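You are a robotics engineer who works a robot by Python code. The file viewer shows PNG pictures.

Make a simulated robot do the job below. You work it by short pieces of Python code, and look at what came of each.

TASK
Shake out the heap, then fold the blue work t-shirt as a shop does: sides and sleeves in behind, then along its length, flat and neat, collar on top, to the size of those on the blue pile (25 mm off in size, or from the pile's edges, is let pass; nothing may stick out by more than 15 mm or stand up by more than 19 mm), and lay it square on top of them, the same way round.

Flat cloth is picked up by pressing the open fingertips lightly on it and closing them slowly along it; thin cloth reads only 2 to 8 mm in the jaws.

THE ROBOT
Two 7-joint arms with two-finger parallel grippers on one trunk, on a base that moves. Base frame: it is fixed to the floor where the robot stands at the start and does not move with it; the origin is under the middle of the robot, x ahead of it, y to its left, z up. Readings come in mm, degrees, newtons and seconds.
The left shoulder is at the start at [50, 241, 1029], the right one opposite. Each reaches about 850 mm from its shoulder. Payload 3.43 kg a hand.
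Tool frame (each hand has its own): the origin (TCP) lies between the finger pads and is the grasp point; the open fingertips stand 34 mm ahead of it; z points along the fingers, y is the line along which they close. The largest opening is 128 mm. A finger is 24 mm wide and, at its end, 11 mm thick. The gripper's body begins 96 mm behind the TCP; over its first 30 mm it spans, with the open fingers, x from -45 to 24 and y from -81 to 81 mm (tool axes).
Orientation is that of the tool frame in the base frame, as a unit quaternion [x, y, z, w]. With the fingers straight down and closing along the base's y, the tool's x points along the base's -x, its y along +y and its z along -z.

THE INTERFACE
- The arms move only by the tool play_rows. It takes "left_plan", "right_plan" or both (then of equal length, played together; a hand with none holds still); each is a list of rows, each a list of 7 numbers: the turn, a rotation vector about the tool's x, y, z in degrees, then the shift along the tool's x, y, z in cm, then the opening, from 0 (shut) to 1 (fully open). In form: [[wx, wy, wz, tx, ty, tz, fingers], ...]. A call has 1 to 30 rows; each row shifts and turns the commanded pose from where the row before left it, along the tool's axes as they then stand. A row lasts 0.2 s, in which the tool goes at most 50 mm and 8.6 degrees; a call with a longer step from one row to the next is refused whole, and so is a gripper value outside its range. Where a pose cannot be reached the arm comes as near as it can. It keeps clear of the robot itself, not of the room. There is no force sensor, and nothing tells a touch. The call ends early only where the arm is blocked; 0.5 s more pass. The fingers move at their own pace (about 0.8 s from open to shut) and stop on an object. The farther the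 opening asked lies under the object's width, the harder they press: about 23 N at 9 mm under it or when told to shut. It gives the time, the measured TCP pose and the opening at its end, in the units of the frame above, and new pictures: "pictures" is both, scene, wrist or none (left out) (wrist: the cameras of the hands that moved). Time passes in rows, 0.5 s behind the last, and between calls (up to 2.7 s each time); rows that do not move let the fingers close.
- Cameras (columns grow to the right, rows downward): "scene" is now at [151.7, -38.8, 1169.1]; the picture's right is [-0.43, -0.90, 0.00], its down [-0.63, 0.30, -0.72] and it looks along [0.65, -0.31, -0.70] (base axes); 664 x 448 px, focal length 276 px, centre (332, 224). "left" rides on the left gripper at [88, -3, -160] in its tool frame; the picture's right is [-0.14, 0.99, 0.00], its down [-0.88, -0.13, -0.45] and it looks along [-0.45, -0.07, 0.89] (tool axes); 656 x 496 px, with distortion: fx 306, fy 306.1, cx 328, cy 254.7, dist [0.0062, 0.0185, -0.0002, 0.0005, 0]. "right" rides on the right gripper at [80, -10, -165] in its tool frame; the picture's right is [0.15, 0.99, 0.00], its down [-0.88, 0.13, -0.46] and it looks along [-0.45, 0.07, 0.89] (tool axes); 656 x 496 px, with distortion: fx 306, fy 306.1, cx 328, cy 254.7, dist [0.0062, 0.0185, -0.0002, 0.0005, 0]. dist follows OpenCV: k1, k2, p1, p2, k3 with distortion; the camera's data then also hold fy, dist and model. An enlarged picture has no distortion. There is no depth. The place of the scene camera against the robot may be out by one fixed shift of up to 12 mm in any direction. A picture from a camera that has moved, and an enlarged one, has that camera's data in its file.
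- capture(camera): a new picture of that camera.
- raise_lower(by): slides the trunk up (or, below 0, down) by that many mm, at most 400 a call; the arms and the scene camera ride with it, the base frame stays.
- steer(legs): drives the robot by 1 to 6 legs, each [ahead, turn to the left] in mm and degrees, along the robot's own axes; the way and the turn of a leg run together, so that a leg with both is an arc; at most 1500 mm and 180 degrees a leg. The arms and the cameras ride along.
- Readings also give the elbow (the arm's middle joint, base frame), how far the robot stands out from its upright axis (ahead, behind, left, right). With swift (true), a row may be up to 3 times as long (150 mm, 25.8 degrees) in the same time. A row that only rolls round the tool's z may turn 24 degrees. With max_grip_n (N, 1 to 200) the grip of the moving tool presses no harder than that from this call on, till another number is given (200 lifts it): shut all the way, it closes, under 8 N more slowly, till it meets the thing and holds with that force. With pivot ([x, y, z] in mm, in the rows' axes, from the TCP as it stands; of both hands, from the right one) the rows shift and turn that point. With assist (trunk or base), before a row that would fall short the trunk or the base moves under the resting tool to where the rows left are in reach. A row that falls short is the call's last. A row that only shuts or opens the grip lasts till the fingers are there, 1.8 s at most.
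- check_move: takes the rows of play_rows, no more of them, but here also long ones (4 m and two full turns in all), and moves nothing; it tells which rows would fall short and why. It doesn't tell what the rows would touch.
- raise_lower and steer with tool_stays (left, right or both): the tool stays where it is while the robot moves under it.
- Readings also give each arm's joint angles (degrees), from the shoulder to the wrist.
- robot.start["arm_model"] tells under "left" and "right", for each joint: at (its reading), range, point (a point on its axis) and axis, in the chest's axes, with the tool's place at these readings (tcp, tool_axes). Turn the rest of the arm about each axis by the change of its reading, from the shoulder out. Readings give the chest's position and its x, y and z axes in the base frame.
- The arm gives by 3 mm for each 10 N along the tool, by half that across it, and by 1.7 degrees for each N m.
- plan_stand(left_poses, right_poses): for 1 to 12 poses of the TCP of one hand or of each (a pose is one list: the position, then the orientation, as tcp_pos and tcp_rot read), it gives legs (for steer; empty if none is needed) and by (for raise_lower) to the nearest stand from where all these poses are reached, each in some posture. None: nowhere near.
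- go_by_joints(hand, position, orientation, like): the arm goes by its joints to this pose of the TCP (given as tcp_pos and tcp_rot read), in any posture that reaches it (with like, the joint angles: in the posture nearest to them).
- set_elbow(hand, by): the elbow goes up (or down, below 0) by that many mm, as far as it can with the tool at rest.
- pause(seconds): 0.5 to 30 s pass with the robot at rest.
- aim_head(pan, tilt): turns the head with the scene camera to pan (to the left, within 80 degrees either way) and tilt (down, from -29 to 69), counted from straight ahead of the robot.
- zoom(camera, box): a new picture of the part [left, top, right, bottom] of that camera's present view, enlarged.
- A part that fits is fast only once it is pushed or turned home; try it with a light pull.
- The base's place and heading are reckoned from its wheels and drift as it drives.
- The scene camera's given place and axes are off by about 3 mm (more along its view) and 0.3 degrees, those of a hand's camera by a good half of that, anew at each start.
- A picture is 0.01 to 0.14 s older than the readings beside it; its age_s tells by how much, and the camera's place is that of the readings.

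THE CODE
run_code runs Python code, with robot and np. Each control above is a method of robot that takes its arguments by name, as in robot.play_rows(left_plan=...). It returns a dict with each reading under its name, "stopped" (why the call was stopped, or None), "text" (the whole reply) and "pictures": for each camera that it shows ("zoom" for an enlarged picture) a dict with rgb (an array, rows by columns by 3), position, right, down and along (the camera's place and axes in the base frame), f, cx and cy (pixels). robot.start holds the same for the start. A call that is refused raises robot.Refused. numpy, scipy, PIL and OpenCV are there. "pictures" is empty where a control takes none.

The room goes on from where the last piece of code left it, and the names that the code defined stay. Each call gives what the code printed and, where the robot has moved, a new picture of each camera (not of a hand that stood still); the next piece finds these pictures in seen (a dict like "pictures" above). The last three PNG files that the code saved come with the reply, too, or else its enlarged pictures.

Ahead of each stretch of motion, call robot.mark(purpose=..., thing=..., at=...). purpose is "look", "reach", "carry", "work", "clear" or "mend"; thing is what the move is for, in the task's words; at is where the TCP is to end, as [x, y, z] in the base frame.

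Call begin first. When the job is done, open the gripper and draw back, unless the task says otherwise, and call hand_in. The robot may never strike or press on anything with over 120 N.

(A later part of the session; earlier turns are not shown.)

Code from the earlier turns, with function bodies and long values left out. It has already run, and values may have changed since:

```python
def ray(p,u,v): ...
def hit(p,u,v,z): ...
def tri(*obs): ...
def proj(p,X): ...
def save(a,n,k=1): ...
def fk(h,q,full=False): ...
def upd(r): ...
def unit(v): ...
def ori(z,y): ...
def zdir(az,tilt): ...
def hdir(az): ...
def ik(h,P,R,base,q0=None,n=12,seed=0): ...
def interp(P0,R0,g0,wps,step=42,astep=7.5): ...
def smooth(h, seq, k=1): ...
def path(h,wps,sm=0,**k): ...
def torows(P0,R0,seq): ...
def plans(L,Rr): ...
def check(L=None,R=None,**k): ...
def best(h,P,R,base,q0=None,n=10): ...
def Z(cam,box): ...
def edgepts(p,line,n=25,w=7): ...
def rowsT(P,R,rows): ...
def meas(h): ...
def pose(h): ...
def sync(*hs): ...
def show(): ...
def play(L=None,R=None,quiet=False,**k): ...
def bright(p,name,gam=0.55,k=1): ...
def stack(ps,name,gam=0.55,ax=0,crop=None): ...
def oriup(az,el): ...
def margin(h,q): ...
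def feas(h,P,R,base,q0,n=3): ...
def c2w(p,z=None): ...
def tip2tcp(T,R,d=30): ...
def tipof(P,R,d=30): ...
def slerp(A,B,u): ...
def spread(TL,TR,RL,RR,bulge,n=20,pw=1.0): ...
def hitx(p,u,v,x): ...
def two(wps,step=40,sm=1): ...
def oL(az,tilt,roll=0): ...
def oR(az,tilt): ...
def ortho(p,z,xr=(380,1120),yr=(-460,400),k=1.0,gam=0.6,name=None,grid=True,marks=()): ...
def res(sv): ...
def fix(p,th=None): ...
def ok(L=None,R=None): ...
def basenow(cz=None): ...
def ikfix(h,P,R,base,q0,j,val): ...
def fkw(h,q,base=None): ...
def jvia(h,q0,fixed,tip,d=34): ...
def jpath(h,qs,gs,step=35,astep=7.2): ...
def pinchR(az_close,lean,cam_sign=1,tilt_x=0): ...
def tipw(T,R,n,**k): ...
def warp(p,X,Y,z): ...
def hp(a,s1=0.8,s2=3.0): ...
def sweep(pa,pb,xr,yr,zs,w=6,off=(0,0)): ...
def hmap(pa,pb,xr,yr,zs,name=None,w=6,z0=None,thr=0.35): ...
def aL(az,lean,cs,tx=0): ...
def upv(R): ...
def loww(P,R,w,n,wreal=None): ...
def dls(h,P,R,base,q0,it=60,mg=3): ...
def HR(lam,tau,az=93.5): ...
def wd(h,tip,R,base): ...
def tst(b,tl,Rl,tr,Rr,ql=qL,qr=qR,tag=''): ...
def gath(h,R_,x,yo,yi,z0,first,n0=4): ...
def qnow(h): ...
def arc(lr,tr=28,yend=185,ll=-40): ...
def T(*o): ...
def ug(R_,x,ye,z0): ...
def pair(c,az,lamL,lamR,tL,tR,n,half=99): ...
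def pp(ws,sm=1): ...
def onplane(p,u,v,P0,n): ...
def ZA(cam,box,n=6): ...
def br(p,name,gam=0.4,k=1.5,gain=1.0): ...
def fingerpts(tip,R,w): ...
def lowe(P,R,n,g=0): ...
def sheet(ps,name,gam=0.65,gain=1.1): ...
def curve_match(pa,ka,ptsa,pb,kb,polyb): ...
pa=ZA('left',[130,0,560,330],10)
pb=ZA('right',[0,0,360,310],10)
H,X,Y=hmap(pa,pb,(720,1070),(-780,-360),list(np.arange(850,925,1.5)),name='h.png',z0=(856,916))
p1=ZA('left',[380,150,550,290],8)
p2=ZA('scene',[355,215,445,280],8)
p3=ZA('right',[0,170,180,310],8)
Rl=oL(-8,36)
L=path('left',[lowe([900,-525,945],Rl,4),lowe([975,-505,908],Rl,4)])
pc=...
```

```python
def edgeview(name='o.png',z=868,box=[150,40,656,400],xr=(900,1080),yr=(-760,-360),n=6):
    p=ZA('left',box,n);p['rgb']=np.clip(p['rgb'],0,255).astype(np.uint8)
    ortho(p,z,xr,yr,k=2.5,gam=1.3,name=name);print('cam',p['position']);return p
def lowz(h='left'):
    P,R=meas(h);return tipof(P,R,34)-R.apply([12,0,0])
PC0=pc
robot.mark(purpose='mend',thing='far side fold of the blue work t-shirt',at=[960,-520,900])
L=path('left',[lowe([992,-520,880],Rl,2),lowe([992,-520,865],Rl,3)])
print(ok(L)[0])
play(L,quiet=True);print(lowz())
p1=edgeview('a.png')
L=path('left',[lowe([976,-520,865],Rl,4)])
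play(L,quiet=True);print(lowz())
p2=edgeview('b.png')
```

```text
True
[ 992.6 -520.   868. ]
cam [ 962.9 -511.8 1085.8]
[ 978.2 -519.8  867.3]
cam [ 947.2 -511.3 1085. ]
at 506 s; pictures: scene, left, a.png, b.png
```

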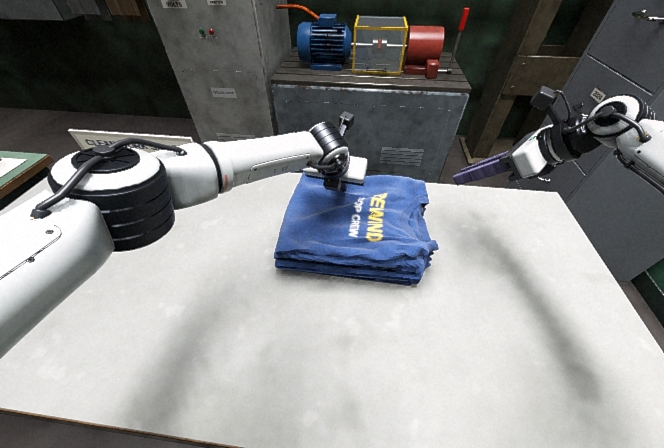

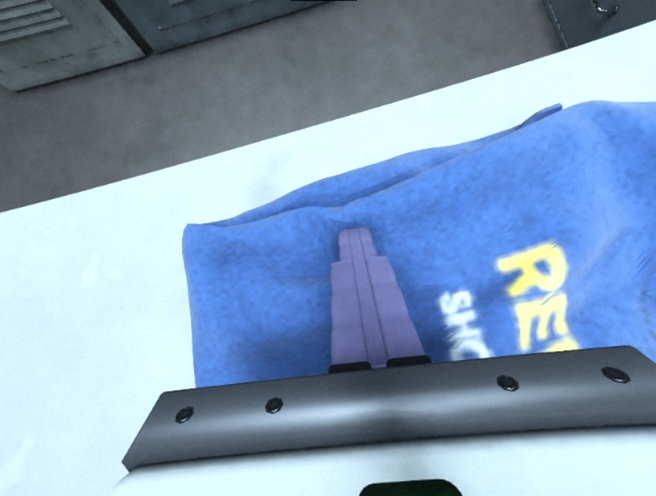

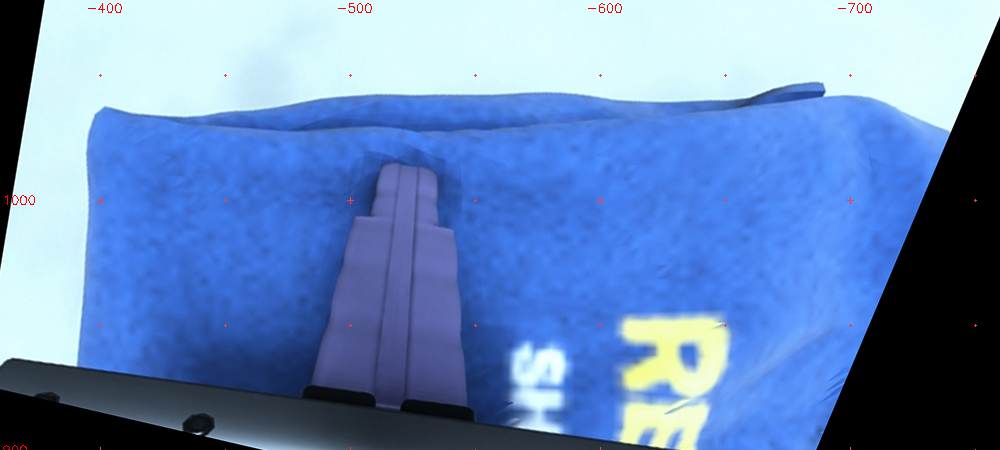

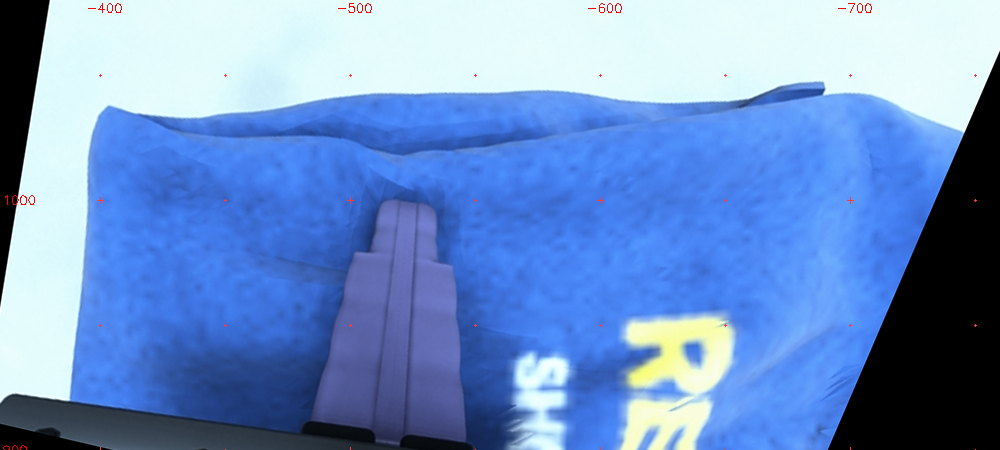

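```python
robot.mark(purpose='work',thing='top half of the blue work t-shirt (smooth it outward)',at=[990,-510,900])
L=path('left',[lowe([992,-519,866],Rl,3),lowe([1008,-511,866],Rl,4)])
print(ok(L)[0])
if ok(L)[0]:
    play(L,quiet=True);print(lowz())
    p3=edgeview('a.png')
    pb=ZA('right',[0,0,360,310],8);br(pb,'r.png',0.9,1.2,1.0)
    ps=ZA('scene',[265,150,455,290],6);br(ps,'s.png',0.7,1.3,1.0)
```

```text
True
[1007.8 -512.2  867.9]
cam [ 978.7 -503.6 1085.8]
at 508 s; pictures: scene, left, a.png, r.png, s.png
```

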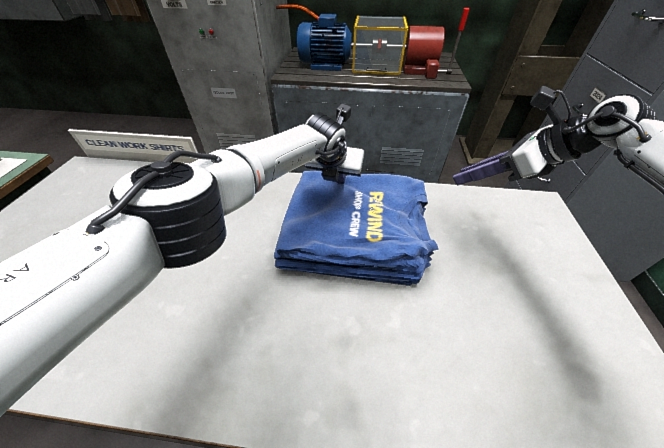

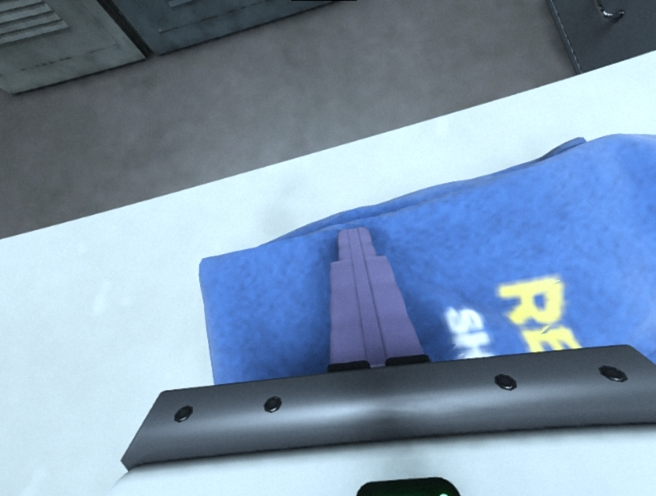

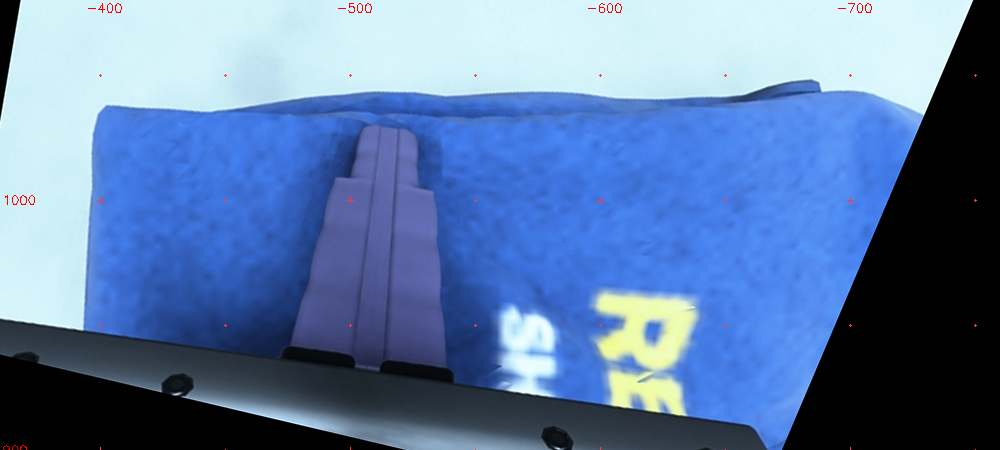

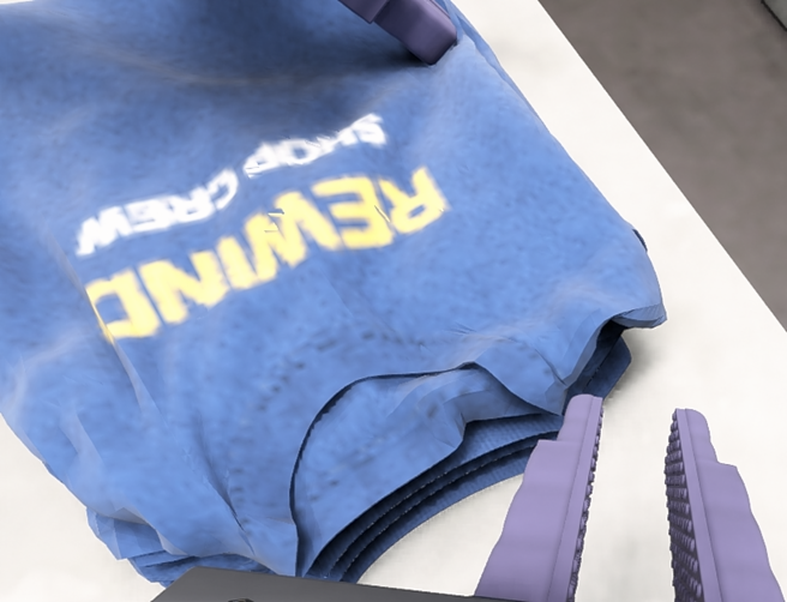

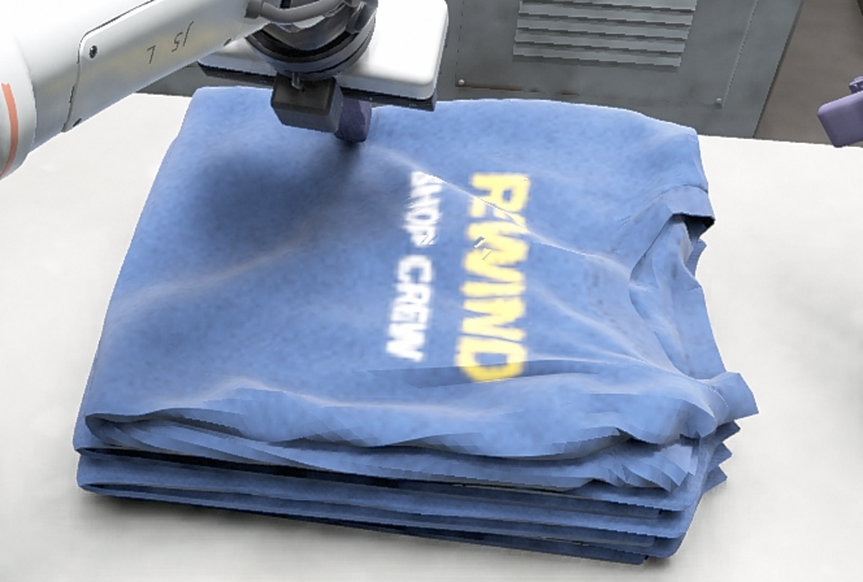

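```python
Rn=oL(42,28)
robot.mark(purpose='work',thing='near shoulder of the blue work t-shirt (smooth it outward)',at=[775,-688,908])
R=path('right',[lowe([860,-735,950],oL(46,34),3),lowe([790,-680,922],Rn,4),lowe([787,-676,888],Rn,2),lowe([787,-676,874],Rn,3)])
print(ok(None,R))
if ok(None,R)[0]:
    play(None,R,quiet=True);print(lowz('right'),lowz())
    pb=ZA('right',[120,60,560,400],6);br(pb,'r.png',0.9,1.2,1.0)
    ps=ZA('scene',[265,150,455,290],6);br(ps,'s.png',0.7,1.3,1.0)
```

```text
(True, 'every row is in reach')
[ 786.9 -676.1  874.4] [1008.1 -512.1  867.8]
at 511 s; pictures: scene, right, r.png, s.png
```

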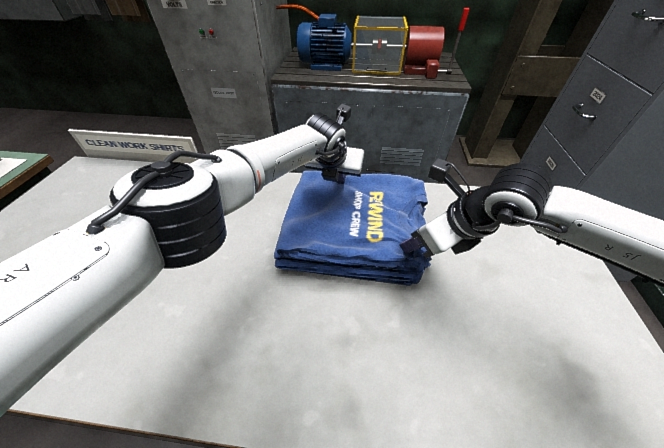

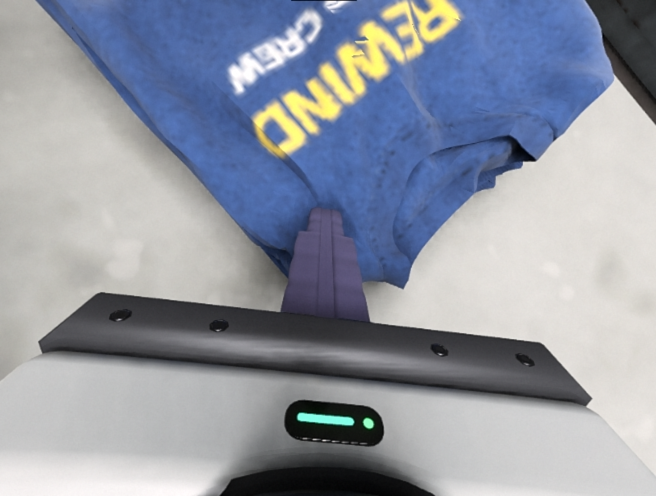

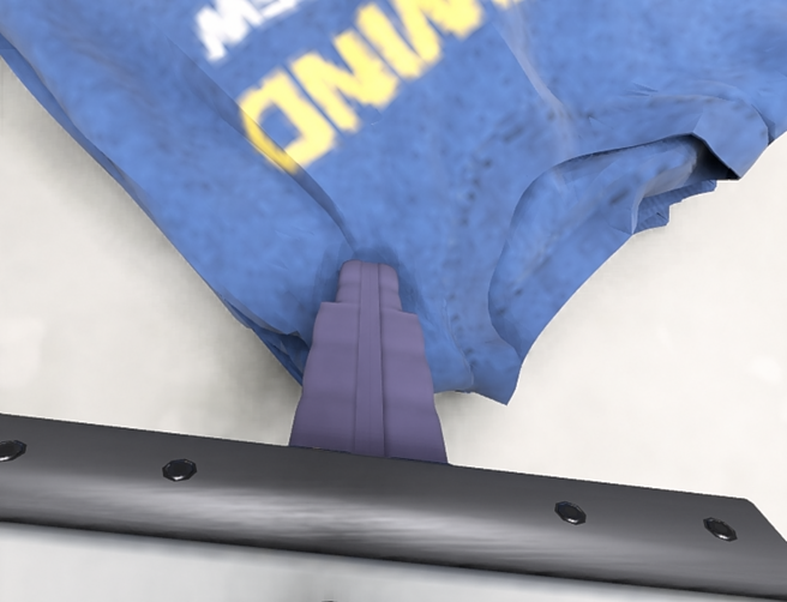

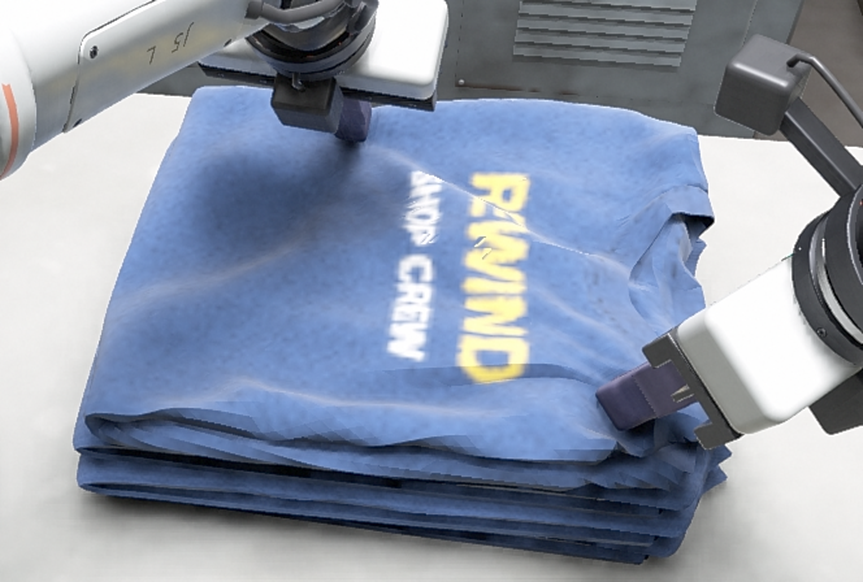

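```python
R=path('right',[lowe([786,-676.5,872],Rn,1),lowe([773,-683,872],Rn,4)])
play(None,R,quiet=True);print(lowz('right'),lowz())
pb=ZA('right',[120,0,620,380],6);br(pb,'r.png',0.9,1.2,1.0)
ps=ZA('scene',[265,150,455,290],6);br(ps,'s.png',0.7,1.3,1.0)
pb['rgb']=np.clip(pb['rgb'],0,255).astype(np.uint8);ortho(pb,882,(720,1000),(-780,-450),k=2.5,gam=0.9,name='o.png');print(pb['position'])
```

```text
[ 773.4 -682.6  871.7] [1008.1 -512.   867.8]
[ 755.5 -686.2 1090.3]
at 512 s; pictures: scene, right, r.png, s.png, o.png
```

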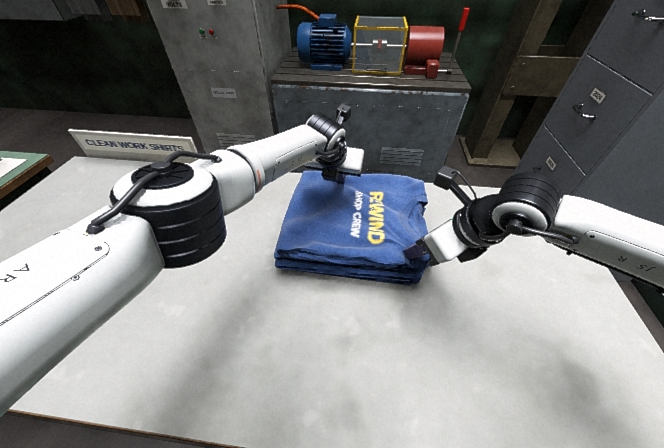

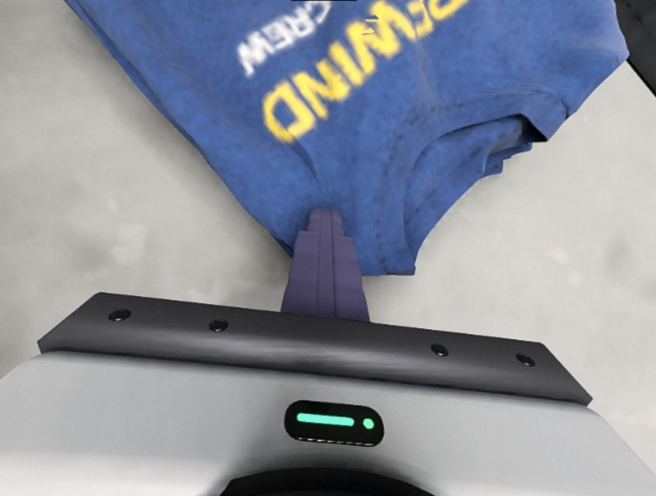

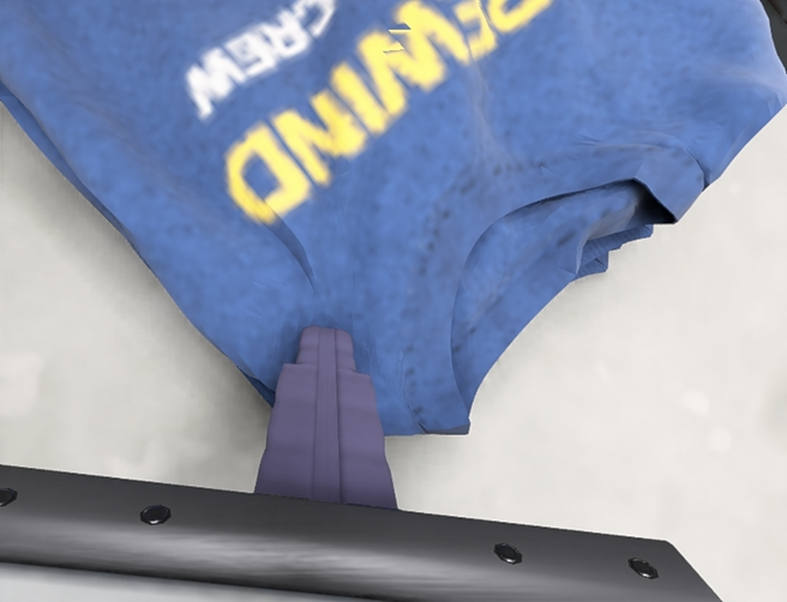

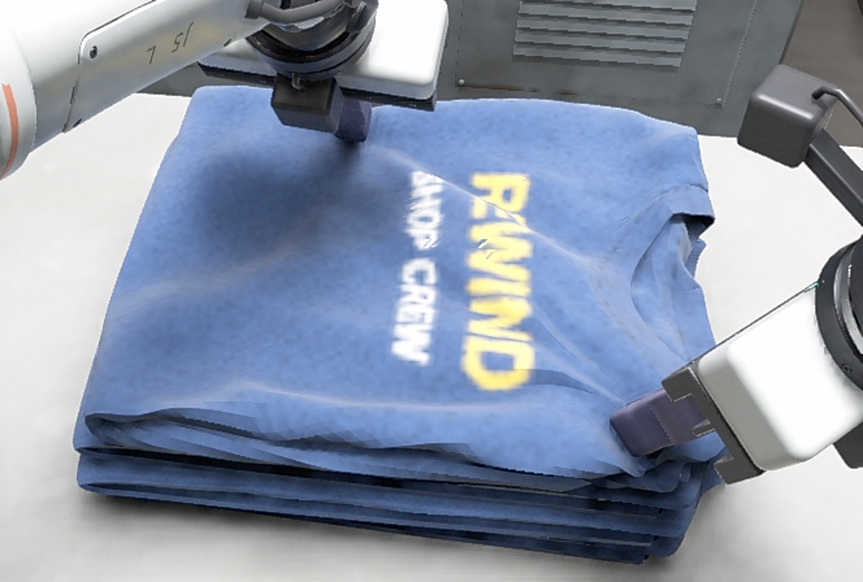

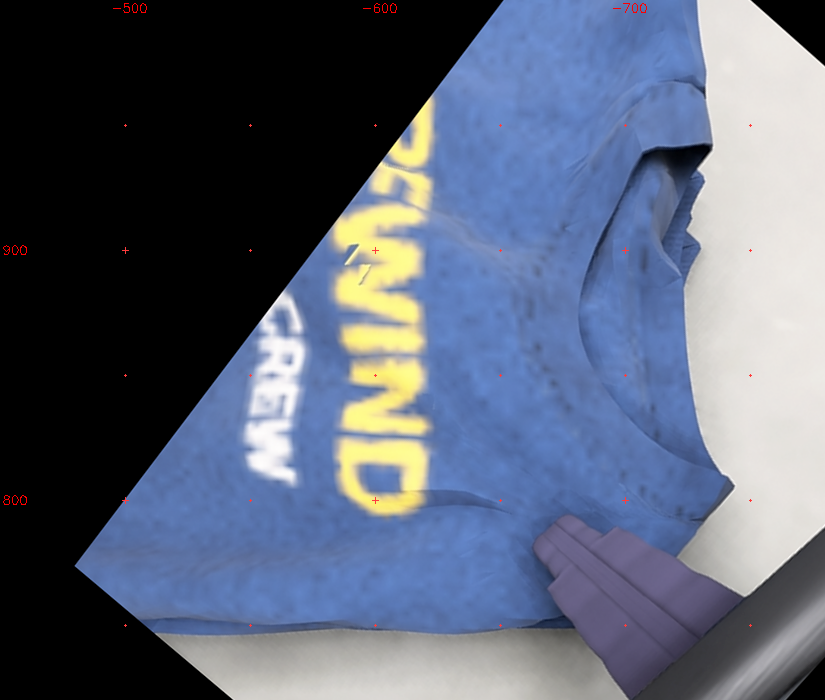

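```python
robot.mark(purpose='clear',thing='blue work t-shirt on the pile',at=[715,-450,1005])
L=path('left',[lowe([1006,-512,885],Rl,2),lowe([975,-505,930],Rl,2),tipw([735,-450,980],oL(-10,36),7)])
R=path('right',[lowe([773,-683,892],Rn,2),lowe([768,-686,930],Rn,2),tipw([735,-690,980],oL(12,36),7)])
print(ok(L,R))
if ok(L,R)[0]:
    play(L,R)
    pa=ZA('left',[170,0,656,330],10);pb=ZA('right',[0,0,486,330],10)
    H,X,Y=hmap(pa,pb,(720,1070),(-780,-360),list(np.arange(850,925,1.5)),name='h.png',z0=(856,916))
    br(pa,'l.png',1.2,1.2,1.0);br(pb,'r.png',0.9,1.2,1.0)
    print(np.nanpercentile(H[50:300,50:360]-856,[5,25,50,75,95]))
```

```text
(True, 'every row is in reach')
left rows 11 err [-0.   0.4 -0. ] deg 0.3
right rows 11 err [0.1 0.9 0.1] deg 0.3
left [ 715.3 -446.1 1007.5] z [0.58, -0.1, -0.81] y [-0.18, -0.98, -0.0] w 0.0 q [98.7, 41.0, -102.8, 127.5, -125.3, 72.8, 82.3] elb [527.0, -130.0, 1248.0]
right [ 715.6 -693.3 1007.6] z [0.58, 0.12, -0.81] y [0.2, -0.98, -0.0] w 0.0 q [69.8, 46.4, -71.9, 131.1, -132.5, 88.6, 68.7] elb [527.0, -1013.0, 1142.0]
t 515.5 base [246.5, -566.1, 1.7] chest [246.3, -569.3, 1214.8] head [5.0, 47.0]
offset 1.5 score 0.87 valid 0.57
[13.5 24.  28.5 33.  39. ]
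at 516 s; pictures: scene, right, left, h.png, l.png, r.png
```

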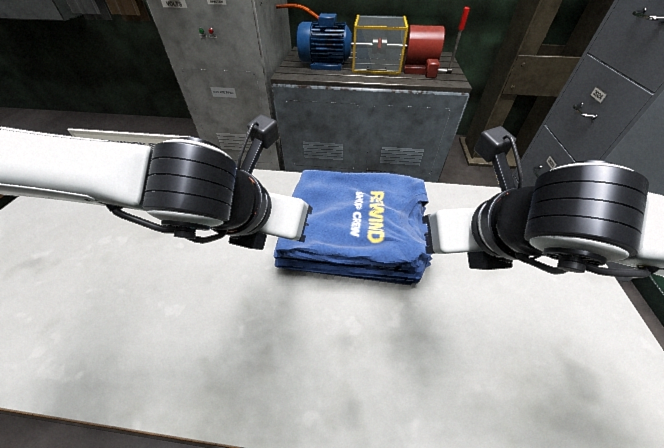

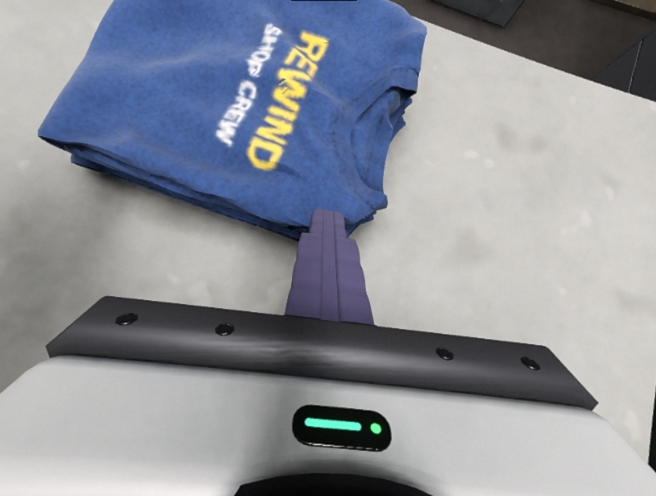

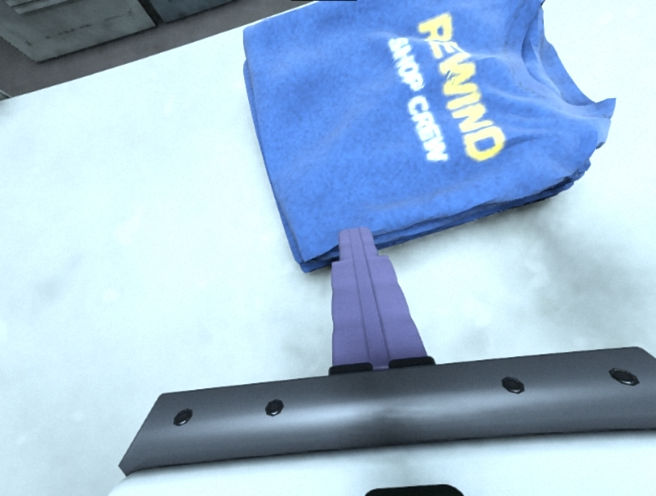

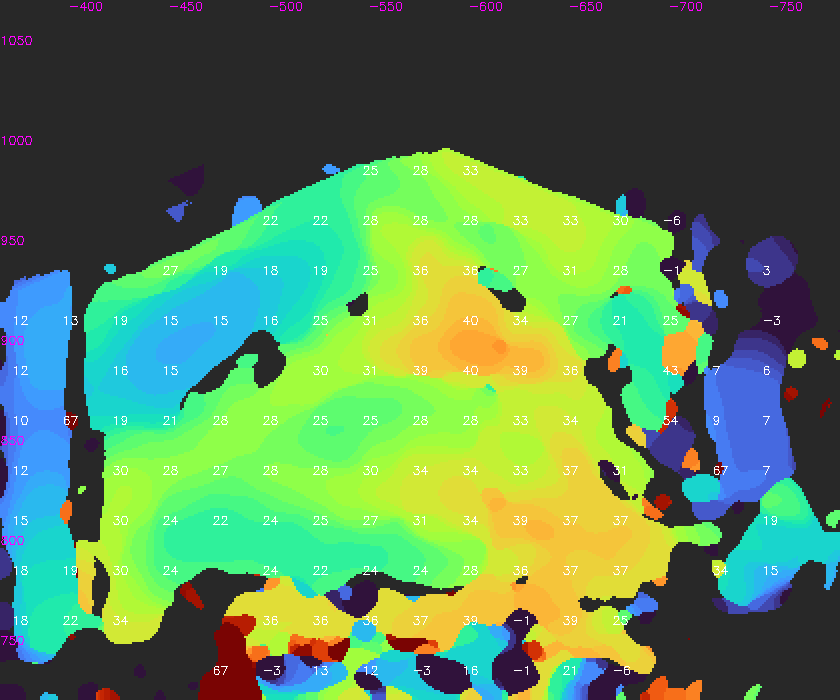

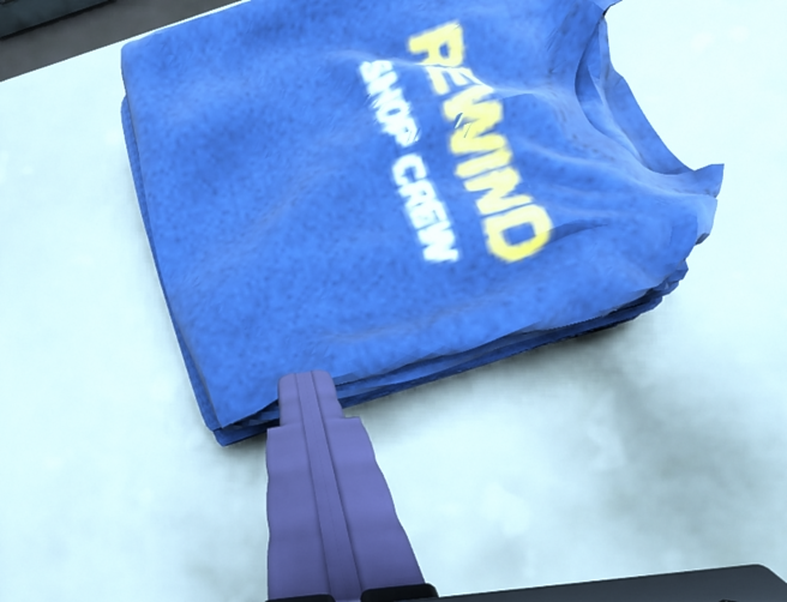

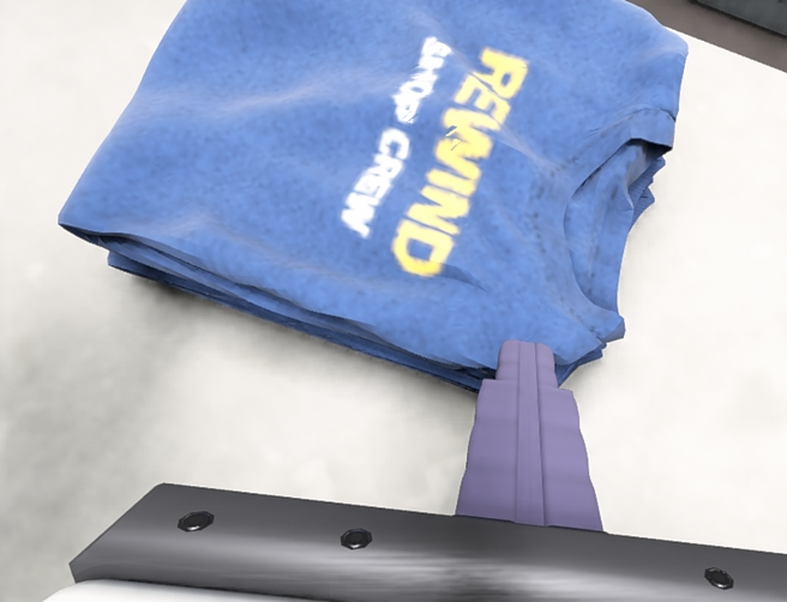

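```python
ps=fix(ZA('scene',[285,155,445,280],12))
br(ps,'s.png',0.8,1.4,1.0)
zs=list(np.arange(850,925,1.5))
H1,X,Y=hmap(ps,pb,(720,1070),(-780,-360),zs,name='h1.png',z0=(856,916))
H2,X,Y=hmap(ps,pa,(720,1070),(-780,-360),zs,name='h2.png',z0=(856,916))
print(ps['position'],pa['position'],pb['position'])
```

```text
offset 3.0 score 0.90 valid 0.58
offset 1.5 score 0.89 valid 0.57
[ 407.8 -556.  1348.5] [ 696.6 -437.8 1189.2] [ 680.  -691.4 1188.1]
at 516 s; pictures: s.png, h1.png, h2.png
```

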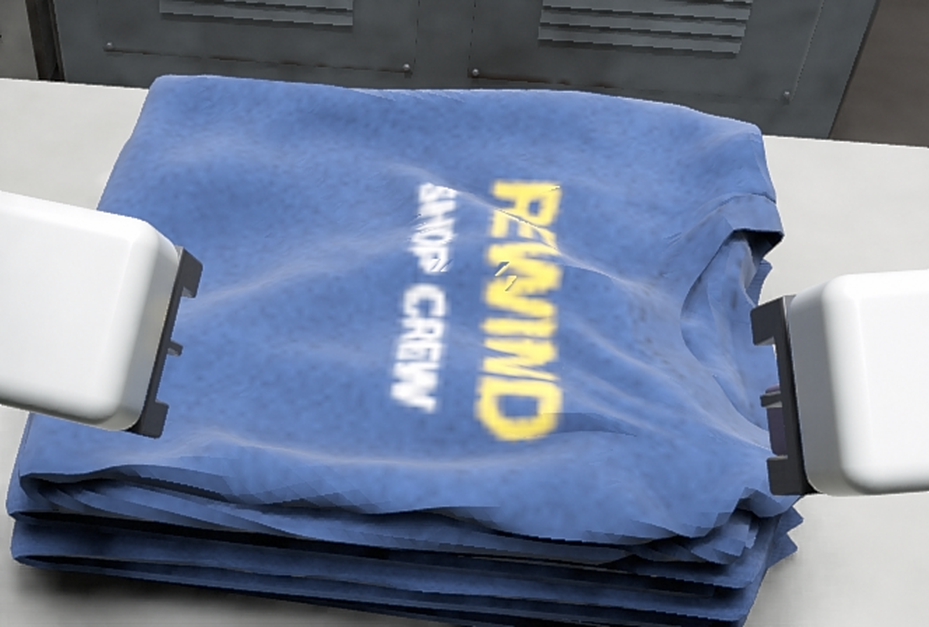

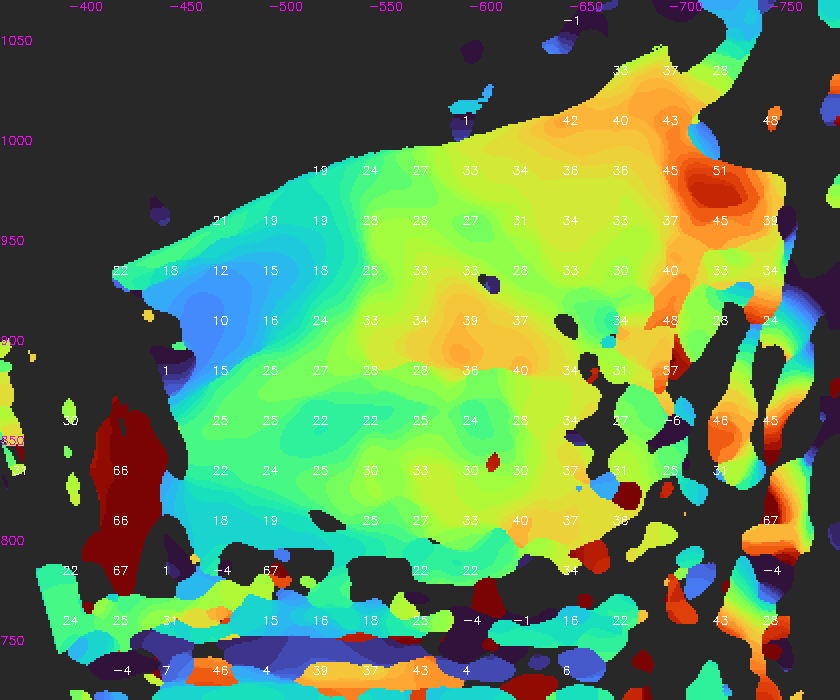

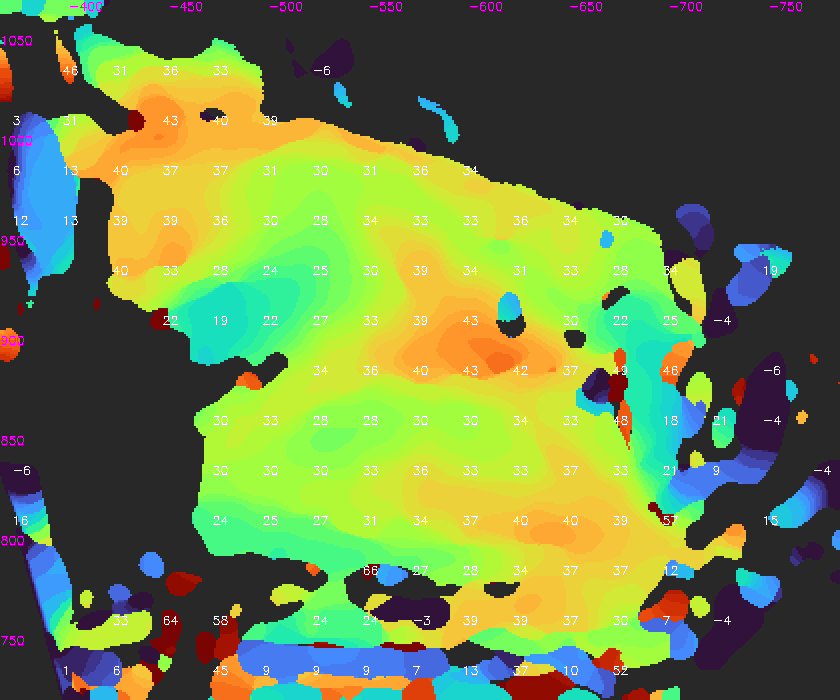

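```python
q1=ZA('right',[345,10,445,130],10);br(q1,'a.png',0.8,1.4,1.0)
q2=fix(ZA('scene',[385,168,440,222],12));br(q2,'b.png',0.75,1.4,1.0)
q3=ZA('left',[400,0,600,130],10);br(q3,'c.png',1.3,1.4,1.0)
```

```text
at 516 s; pictures: a.png, b.png, c.png
```

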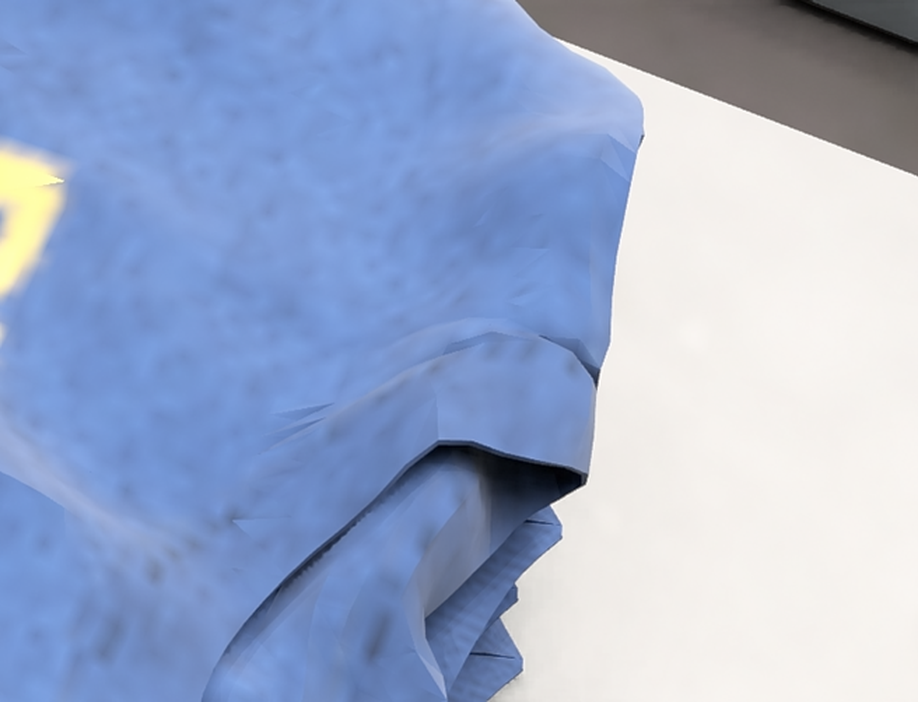

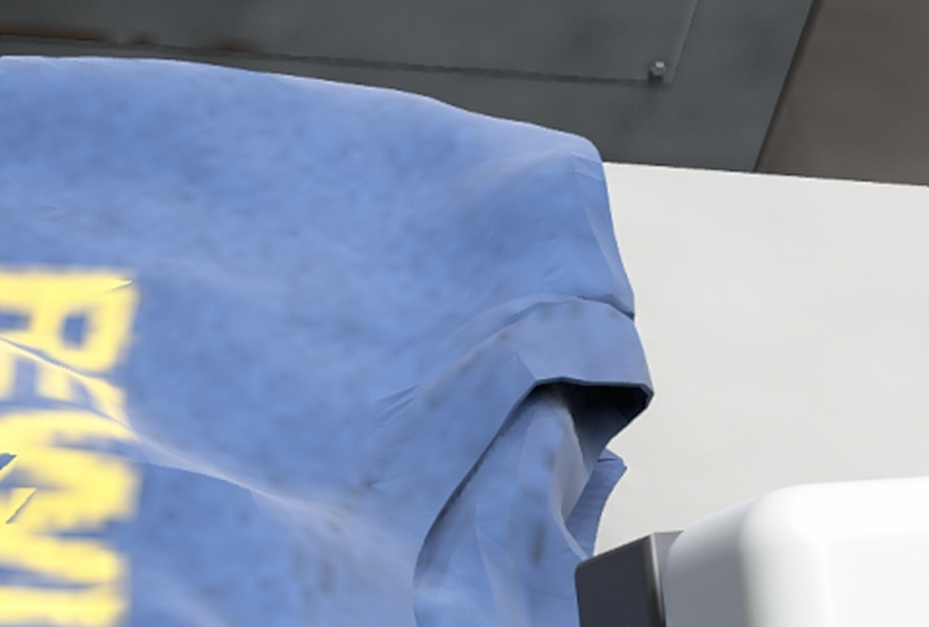

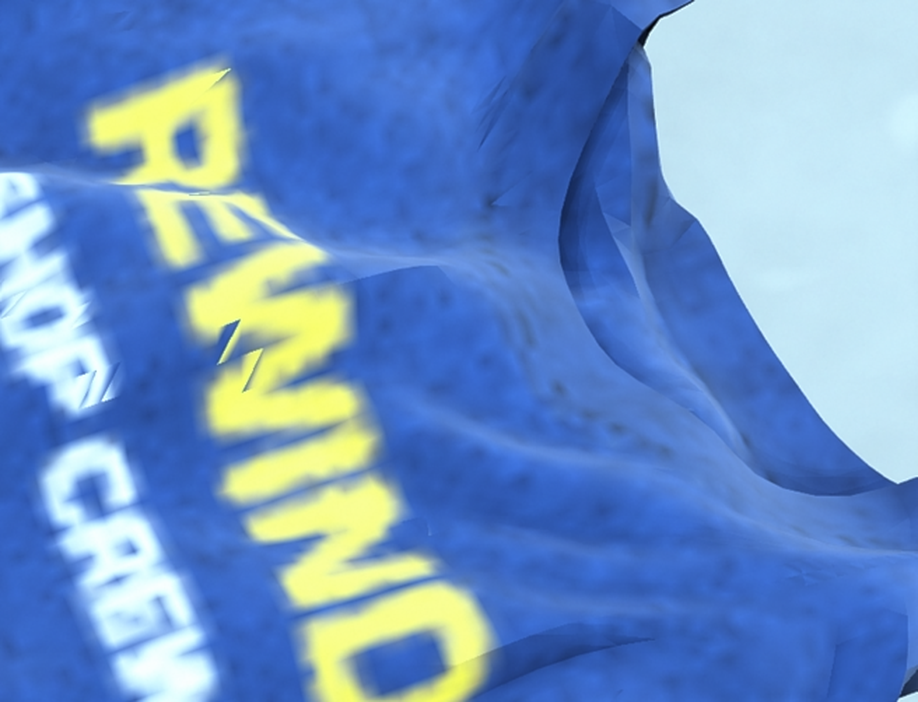

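```python
print('apex L+R',T((q1,1.4,440,441),(q3,1.4,659,17)))
print('apex R+S',T((q1,1.4,440,441),(q2,1.4,538,380)))
print('apex L+S',T((q3,1.4,659,17),(q2,1.4,538,380)))
print('np R+S',T((q1,1.4,587,477),(q2,1.4,653,392)))
print('band back R+S',T((q1,1.4,598,378),(q2,1.4,634,318)))
print('pile np R+S',T((q1,1.4,562,527),(q2,1.4,624,461)))
```

```text
apex L+R (array([ 926., -706.,  899.]), [1.2, 1.2])
apex R+S (array([ 926., -706.,  899.]), [0.5, 0.5])
apex L+S (array([ 926., -706.,  900.]), [0.8, 0.8])
np R+S (array([ 942., -735.,  883.]), [0.6, 0.6])
band back R+S (array([ 954., -730.,  894.]), [0.7, 0.7])
pile np R+S (array([ 958., -739.,  849.]), [0.0, 0.0])
at 516 s; pictures: none, as the robot has not moved
```

```python
Rk=oL(38,38)
robot.mark(purpose='work',thing='collar of the blue work t-shirt (smooth it flat)',at=[935,-715,905])
R=path('right',[lowe([840,-695,960],oL(26,37),4),lowe([938,-690,925],Rk,4),lowe([943,-690,890],Rk,2),lowe([944,-692,875],Rk,3)])
print(ok(None,R))
if ok(None,R)[0]:
    play(None,R,quiet=True);print(lowz('right'))
    q1=ZA('right',[200,90,500,330],6);br(q1,'a.png',0.8,1.4,1.0)
    q2=fix(ZA('scene',[365,160,455,230],8));br(q2,'b.png',0.75,1.4,1.0)
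```

```text
(True, 'every row is in reach')
[ 944.5 -691.4  874.8]
at 518 s; pictures: scene, right, a.png, b.png
```

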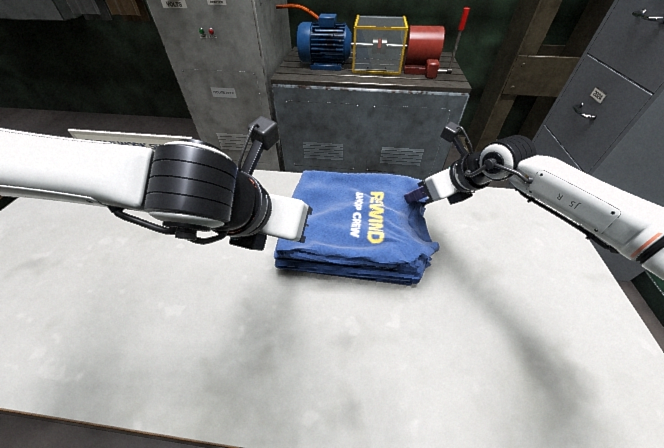

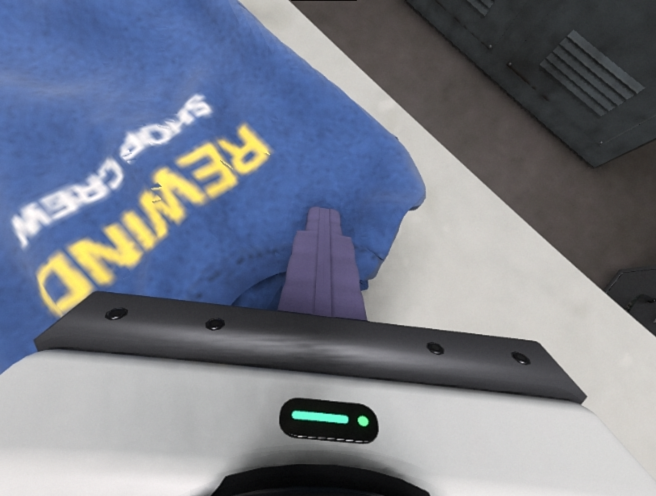

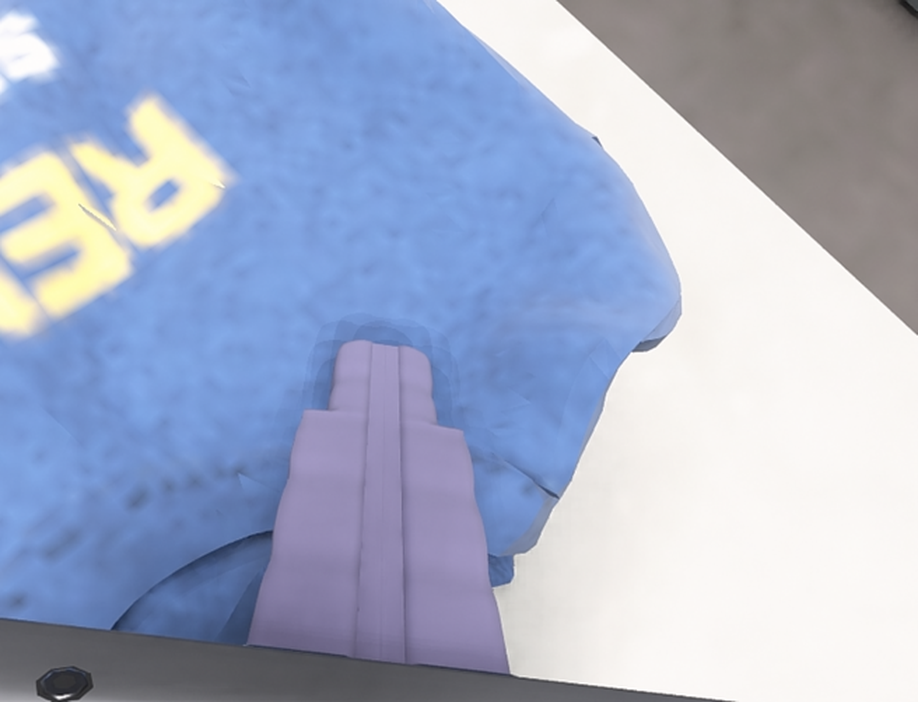

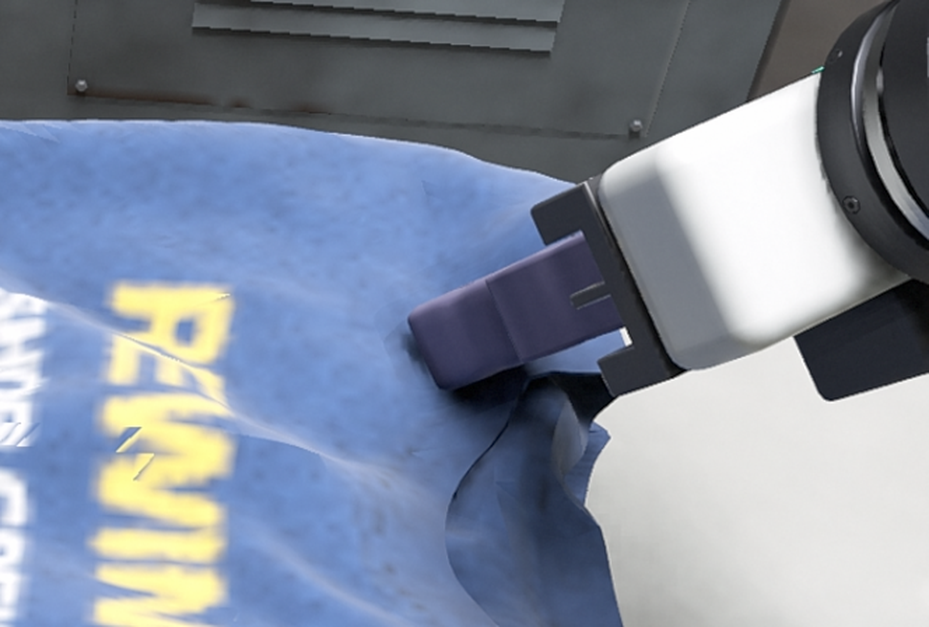

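```python
R=path('right',[lowe([944,-697,877],Rk,1),lowe([946,-715,876],Rk,4)])
play(None,R,quiet=True);print(lowz('right'))
q1=ZA('right',[200,90,500,330],6);br(q1,'a.png',0.8,1.4,1.0)
q2=fix(ZA('scene',[365,160,455,230],8));br(q2,'b.png',0.75,1.4,1.0)
q3=ZA('left',[380,0,640,160],8);br(q3,'c.png',1.3,1.4,1.0)
```

```text
[ 946.2 -714.3  875.7]
at 520 s; pictures: scene, right, a.png, b.png, c.png
```

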